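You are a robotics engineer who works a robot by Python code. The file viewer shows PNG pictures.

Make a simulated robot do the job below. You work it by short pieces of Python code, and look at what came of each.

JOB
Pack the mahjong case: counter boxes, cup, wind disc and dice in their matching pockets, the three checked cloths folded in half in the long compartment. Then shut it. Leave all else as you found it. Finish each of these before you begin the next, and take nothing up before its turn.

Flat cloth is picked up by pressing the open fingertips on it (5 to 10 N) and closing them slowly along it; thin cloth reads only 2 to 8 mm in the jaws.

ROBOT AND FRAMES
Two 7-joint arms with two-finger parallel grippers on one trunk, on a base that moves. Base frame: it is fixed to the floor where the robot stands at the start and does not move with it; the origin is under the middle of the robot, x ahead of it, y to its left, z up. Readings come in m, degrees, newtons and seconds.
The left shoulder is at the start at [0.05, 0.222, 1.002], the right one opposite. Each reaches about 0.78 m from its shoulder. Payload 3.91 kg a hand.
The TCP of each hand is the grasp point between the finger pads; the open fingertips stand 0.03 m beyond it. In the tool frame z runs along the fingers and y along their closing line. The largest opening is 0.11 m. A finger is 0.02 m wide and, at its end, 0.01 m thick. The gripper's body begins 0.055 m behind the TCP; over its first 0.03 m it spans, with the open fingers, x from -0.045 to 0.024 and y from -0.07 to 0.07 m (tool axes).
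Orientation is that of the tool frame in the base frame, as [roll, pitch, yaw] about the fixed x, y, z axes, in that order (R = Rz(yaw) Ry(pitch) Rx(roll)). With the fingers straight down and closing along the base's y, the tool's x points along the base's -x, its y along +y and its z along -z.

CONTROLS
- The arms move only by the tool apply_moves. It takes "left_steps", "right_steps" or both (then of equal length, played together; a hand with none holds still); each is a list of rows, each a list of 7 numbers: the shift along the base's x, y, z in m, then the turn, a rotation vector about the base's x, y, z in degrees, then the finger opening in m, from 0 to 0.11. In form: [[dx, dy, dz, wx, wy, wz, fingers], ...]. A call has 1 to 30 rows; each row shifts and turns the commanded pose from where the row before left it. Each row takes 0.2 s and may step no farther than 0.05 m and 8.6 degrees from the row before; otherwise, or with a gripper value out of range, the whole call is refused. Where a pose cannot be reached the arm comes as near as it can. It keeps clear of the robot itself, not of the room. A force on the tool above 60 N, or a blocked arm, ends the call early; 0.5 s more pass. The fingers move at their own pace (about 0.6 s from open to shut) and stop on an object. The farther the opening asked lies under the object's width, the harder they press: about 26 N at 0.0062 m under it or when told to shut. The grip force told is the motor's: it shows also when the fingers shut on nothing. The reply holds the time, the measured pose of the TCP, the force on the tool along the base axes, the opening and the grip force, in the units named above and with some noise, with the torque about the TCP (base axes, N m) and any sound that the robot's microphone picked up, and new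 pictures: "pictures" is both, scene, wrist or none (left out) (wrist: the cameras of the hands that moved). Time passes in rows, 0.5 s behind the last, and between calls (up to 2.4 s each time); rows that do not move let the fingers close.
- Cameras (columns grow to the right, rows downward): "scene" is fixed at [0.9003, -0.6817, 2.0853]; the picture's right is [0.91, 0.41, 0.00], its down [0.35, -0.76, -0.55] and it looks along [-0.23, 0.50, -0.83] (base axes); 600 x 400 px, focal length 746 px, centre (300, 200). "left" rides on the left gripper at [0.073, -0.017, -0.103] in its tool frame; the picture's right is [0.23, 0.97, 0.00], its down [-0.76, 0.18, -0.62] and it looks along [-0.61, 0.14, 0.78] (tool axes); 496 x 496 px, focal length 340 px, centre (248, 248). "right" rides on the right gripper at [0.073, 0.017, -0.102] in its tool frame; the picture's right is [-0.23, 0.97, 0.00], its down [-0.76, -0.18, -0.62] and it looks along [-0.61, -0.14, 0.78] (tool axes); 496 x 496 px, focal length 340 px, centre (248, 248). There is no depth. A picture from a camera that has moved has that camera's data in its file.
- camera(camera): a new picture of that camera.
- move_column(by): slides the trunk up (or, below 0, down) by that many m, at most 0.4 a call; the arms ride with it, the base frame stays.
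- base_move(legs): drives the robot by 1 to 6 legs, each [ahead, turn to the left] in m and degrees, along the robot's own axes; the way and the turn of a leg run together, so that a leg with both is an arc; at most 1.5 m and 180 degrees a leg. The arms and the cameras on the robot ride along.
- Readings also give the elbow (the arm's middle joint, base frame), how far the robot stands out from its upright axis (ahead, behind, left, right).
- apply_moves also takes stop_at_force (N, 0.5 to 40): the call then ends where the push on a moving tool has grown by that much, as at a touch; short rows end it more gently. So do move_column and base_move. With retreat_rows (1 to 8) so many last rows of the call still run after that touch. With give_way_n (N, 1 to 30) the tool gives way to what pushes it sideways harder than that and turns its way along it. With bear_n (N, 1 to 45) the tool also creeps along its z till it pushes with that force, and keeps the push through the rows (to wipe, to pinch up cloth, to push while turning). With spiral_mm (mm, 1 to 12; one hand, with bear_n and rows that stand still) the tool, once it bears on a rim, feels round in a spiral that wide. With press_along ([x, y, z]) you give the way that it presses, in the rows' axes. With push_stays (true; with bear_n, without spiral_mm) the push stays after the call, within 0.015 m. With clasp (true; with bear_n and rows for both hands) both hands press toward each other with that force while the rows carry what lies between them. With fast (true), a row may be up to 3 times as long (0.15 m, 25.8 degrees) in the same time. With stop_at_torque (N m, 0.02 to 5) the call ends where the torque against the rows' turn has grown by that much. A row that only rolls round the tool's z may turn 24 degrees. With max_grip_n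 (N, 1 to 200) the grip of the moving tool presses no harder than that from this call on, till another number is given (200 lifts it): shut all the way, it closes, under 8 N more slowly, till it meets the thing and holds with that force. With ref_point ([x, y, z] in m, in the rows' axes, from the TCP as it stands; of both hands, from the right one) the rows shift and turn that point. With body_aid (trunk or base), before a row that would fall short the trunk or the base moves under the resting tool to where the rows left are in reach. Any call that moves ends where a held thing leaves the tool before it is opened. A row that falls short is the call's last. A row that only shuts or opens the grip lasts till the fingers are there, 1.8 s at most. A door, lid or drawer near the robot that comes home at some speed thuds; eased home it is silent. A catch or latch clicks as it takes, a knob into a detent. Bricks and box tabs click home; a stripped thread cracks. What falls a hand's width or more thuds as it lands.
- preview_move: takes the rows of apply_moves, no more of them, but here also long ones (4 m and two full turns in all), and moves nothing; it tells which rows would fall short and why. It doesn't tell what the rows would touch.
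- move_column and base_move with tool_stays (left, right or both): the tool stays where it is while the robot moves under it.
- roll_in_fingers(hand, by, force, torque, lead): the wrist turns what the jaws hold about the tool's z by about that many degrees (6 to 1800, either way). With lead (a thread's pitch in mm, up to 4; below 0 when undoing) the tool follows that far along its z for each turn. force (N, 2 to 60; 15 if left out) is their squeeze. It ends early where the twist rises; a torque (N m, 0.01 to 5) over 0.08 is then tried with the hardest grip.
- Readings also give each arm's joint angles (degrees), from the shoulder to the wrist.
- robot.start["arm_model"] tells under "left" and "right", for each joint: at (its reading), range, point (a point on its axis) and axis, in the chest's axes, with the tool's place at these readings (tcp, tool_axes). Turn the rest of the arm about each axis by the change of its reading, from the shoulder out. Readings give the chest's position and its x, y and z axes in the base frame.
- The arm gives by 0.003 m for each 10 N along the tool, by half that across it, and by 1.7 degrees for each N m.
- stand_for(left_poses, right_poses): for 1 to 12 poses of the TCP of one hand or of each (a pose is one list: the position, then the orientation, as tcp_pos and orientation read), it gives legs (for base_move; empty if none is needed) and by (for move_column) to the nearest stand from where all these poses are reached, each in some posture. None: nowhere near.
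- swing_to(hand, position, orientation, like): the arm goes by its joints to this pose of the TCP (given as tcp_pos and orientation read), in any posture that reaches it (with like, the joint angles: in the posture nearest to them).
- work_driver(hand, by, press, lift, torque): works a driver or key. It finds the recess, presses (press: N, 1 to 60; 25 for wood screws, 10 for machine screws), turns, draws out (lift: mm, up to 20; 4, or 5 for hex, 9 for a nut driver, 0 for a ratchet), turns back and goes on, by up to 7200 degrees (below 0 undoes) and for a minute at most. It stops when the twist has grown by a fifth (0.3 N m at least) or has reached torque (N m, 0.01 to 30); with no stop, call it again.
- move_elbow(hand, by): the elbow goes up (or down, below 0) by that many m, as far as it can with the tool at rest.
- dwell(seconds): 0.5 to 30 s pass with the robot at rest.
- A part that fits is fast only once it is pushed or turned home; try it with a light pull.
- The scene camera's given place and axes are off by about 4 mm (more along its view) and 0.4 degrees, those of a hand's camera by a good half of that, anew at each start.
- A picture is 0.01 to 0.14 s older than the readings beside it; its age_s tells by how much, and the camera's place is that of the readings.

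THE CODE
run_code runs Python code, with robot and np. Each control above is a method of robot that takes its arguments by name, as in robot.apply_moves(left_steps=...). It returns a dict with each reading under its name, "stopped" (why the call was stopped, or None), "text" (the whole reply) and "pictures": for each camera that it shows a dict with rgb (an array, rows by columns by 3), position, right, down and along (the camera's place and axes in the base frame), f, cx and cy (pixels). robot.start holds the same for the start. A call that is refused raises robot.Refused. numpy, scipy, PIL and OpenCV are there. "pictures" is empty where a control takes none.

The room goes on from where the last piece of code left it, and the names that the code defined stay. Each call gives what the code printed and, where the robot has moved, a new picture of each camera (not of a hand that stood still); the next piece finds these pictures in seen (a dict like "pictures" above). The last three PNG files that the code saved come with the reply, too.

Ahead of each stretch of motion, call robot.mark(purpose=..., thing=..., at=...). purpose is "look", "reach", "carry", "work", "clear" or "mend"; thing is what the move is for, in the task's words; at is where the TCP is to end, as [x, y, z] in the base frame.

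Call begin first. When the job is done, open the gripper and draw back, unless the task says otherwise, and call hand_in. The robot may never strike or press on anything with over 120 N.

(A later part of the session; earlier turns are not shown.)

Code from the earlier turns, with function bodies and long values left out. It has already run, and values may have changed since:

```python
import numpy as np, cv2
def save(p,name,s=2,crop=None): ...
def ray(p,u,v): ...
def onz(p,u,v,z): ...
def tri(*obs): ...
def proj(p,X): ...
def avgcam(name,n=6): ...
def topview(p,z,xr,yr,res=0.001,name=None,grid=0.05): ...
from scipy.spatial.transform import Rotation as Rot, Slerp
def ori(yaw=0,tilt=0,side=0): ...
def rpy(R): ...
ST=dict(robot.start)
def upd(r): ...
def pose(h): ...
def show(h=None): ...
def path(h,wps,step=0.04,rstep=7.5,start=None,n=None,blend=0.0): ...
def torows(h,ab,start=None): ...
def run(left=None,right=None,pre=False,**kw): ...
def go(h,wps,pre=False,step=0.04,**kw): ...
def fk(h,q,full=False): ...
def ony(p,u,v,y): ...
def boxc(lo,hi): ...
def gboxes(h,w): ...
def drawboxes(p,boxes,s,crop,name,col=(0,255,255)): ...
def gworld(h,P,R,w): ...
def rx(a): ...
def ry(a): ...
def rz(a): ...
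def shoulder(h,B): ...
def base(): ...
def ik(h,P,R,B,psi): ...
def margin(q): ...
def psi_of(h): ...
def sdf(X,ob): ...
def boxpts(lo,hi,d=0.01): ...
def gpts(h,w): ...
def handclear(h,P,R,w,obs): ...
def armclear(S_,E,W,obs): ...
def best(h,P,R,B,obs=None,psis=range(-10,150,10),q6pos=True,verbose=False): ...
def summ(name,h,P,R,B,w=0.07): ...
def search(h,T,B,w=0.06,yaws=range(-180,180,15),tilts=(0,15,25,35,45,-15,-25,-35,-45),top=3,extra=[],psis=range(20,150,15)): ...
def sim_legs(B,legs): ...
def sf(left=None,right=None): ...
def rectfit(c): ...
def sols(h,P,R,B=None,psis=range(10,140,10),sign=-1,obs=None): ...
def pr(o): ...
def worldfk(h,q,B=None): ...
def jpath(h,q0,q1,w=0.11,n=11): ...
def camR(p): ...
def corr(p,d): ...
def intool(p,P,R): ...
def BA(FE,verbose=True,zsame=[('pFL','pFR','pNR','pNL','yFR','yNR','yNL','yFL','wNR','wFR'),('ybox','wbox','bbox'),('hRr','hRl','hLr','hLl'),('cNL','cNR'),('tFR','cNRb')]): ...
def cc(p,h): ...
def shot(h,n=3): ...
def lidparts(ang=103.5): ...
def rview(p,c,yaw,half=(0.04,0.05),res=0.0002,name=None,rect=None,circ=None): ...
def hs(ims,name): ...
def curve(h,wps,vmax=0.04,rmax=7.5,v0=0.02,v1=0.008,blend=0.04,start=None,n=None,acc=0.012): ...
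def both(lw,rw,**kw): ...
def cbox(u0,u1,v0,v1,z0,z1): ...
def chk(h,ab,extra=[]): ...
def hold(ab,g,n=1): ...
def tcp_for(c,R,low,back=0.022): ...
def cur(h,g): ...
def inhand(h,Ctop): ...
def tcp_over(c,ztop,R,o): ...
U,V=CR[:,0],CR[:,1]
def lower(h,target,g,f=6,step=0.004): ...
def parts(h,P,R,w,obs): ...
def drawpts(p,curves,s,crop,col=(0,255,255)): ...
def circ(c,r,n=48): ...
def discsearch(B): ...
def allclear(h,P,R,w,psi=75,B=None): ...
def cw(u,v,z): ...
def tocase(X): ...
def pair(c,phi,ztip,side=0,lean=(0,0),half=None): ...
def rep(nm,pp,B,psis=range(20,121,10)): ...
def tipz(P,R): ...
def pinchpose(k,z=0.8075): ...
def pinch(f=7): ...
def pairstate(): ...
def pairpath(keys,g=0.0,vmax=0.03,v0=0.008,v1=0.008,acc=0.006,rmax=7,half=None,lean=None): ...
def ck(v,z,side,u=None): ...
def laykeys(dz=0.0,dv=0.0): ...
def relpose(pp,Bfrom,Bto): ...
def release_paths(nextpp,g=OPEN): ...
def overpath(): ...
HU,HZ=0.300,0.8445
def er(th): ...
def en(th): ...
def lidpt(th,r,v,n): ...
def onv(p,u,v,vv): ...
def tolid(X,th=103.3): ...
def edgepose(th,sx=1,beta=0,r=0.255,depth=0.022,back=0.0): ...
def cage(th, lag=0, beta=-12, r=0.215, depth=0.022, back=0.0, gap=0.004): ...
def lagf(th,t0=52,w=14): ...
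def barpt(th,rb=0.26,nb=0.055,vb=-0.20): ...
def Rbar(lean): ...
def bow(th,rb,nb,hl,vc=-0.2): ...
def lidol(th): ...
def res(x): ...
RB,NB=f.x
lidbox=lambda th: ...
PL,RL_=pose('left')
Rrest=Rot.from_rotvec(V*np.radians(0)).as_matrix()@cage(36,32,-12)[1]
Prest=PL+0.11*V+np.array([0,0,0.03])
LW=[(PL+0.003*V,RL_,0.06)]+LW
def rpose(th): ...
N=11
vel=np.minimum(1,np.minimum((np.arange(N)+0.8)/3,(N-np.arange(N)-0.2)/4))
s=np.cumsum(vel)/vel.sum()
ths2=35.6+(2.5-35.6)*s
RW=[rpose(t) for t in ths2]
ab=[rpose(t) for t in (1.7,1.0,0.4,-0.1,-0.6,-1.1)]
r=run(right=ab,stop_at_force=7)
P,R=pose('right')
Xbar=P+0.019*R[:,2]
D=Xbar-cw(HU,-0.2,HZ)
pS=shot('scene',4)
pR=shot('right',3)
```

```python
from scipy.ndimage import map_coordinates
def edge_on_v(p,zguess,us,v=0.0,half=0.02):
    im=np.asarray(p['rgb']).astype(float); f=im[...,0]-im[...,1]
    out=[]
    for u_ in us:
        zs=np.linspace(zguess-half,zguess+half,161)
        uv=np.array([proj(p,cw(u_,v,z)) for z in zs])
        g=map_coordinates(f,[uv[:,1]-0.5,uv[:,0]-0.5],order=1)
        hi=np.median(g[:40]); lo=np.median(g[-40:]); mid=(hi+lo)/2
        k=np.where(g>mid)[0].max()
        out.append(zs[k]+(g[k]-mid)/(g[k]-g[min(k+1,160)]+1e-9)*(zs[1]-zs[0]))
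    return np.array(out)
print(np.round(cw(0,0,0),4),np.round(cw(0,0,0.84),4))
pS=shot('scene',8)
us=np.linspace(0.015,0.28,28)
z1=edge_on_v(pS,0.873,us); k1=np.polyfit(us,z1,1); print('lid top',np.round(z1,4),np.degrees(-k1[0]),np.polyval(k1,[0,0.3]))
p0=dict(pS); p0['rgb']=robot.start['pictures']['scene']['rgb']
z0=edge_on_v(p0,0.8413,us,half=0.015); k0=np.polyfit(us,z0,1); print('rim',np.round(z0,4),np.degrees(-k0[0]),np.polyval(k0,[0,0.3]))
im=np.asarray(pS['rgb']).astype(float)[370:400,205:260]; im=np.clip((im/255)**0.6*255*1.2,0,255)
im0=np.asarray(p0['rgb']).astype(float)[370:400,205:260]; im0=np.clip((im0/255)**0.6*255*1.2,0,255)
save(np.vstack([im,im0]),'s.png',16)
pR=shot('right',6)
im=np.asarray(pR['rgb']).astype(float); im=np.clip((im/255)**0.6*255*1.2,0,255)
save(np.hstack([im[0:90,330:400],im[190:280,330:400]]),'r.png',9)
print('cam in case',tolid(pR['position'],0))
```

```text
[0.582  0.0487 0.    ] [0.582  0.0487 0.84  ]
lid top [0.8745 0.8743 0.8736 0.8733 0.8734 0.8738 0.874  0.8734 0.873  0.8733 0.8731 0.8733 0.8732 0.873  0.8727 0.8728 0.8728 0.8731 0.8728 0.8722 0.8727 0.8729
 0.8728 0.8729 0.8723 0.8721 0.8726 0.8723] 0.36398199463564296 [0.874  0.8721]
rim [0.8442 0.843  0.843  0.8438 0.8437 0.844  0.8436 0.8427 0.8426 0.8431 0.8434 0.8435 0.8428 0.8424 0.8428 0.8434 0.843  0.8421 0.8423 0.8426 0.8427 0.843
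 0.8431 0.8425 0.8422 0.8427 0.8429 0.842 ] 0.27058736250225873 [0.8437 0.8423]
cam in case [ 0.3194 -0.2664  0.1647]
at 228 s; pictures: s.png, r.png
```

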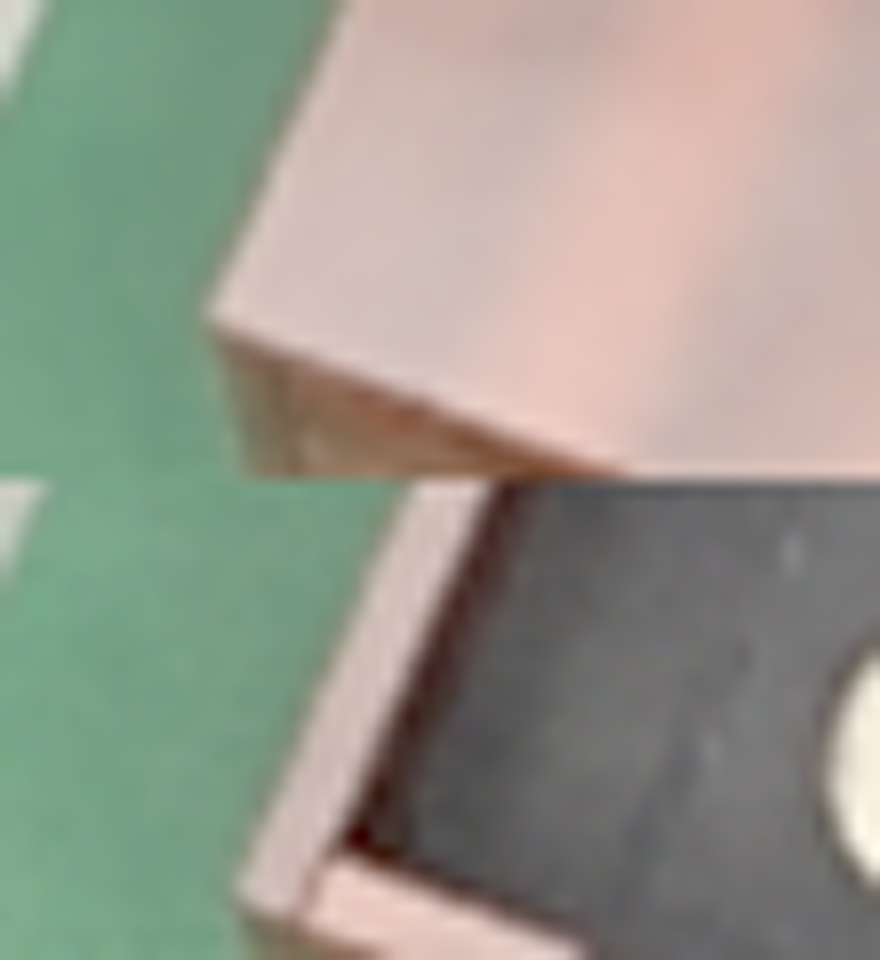

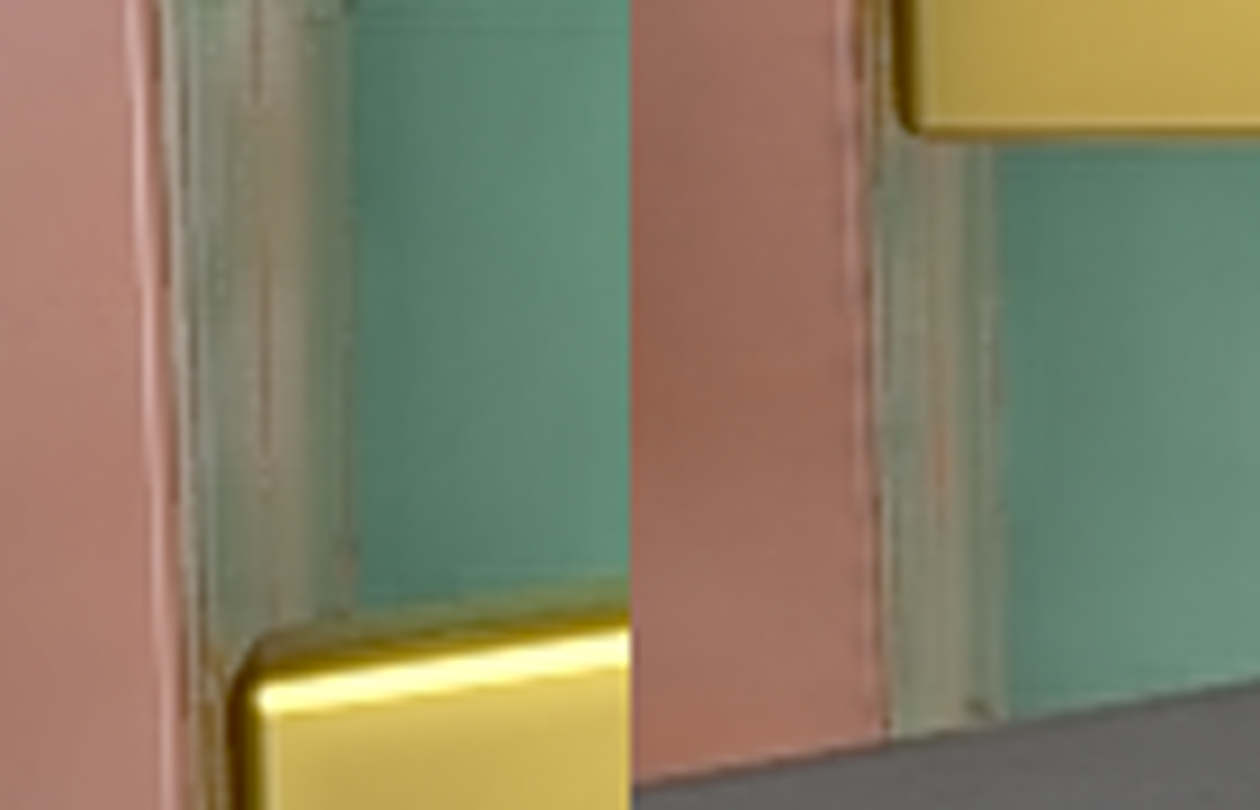

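```python
P,R=pose('right'); z=R[:,2]
Pend=cw(-0.065,-0.26,1.0)
ab=[(P,R,0.028)]+curve('right',[(P-0.045*z,R,0.028),(Pend,Rbar(8),0.06)],vmax=0.028,v0=0.012,v1=0.008,blend=0.02,start=(P,R,0.028))
print(len(ab),[round(float(handclear('right',p_,R_,g,[lidbox(0.6)])),3) for p_,R_,g in ab])
r=run(right=ab,pre=True)
if 'every row' in r['text']:
    robot.mark(purpose='clear',thing='handle of the lid',at=[float(x) for x in Pend])
    r=run(right=ab); show()
    pS=shot('scene',6); save(pS,'s.png',2); pR=shot('right',4)
    im=np.asarray(pR['rgb']).astype(float); save(np.clip((im/255)**0.7*255*1.1,0,255),'r.png',2.4)
    z1=edge_on_v(pS,0.873,us); k1=np.polyfit(us,z1,1); print('lid slope vs rim',np.degrees(-k1[0]+k0[0]),np.polyval(k1,[0,0.3])-np.polyval(k0,[0,0.3]))
    save(np.hstack([np.asarray(robot.start['pictures']['scene']['rgb']),np.asarray(pS['rgb'])]),'cmp.png',1.4)
```

```text
8 [0.01, 0.025, 0.046, 0.062, 0.079, 0.091, 0.099, 0.104]
8 rows: every row is in reach
left [0.708, 0.1764, 1.0079] [62.9, 65.3, -24.8] F [-0.9, -0.2, -2.0] w 0.06 0.1 J [31.2, 75.7, -53.6, 133.8, -148.5, -21.2, -167.2] el [0.63, 0.638, 1.013]
right [0.5351, -0.2159, 1.0001] [-171.6, 0.0, -85.2] F [-1.3, -1.3, 1.8] w 0.0597 0.0 J [124.5, 79.8, -104.7, 123.2, 103.3, -94.8, -73.6] el [0.24, -0.303, 1.119]
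t 230.5 base [0.3314, 0.2088, -22.8] chest [0.3356, 0.2121, 1.0828]
  > right joints allow a turn about the tool's z of: [240.0, -90.0]
  > stops so far: 2
lid slope vs rim 0.09045977984192462 [0.0303 0.0299]
at 230 s; pictures: scene, right, s.png, r.png, cmp.png
```

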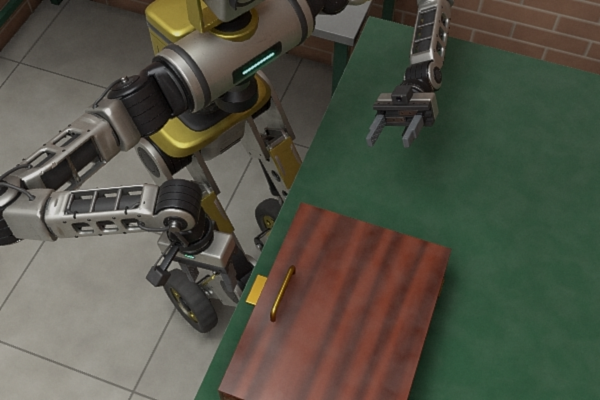

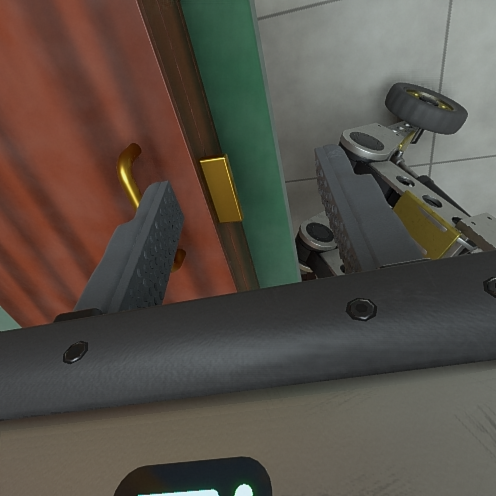

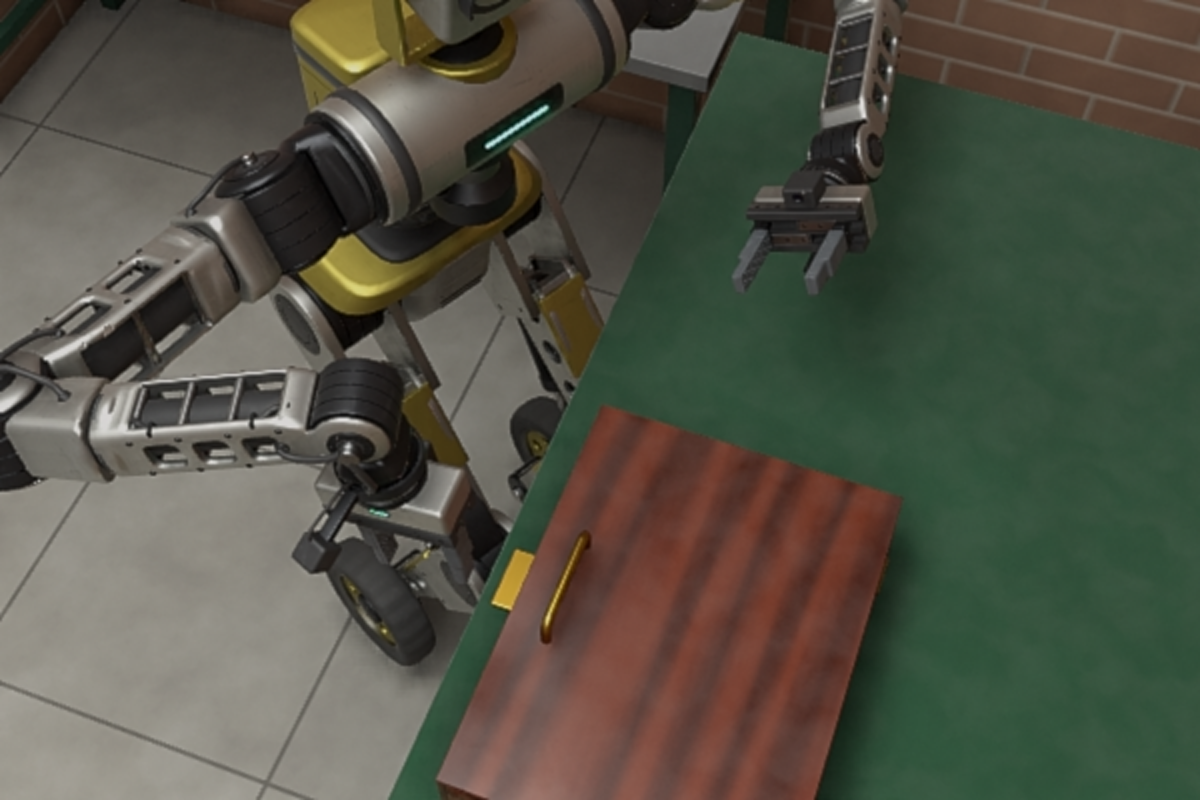

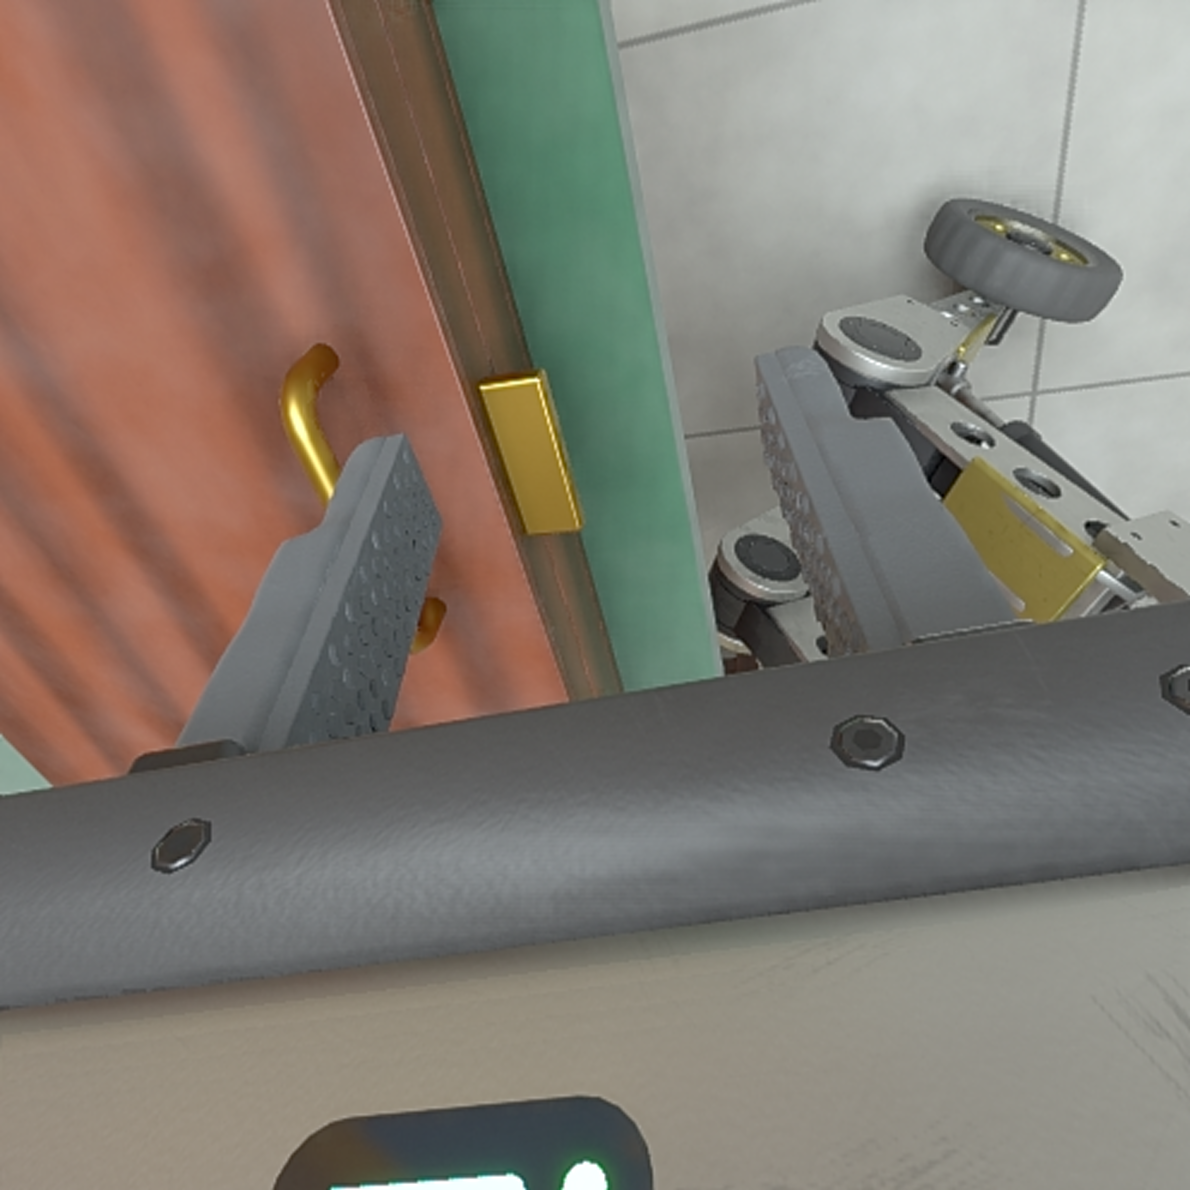

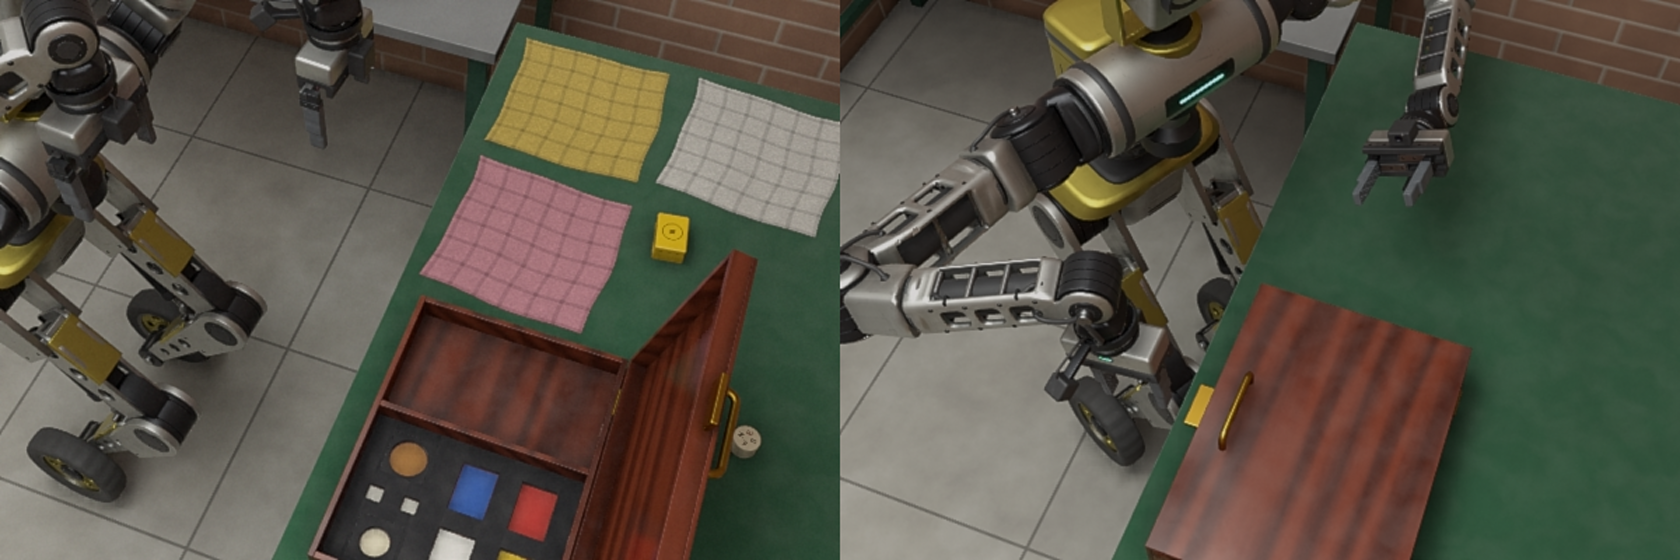

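Request:
hand_in()

```text
Handed in.
```

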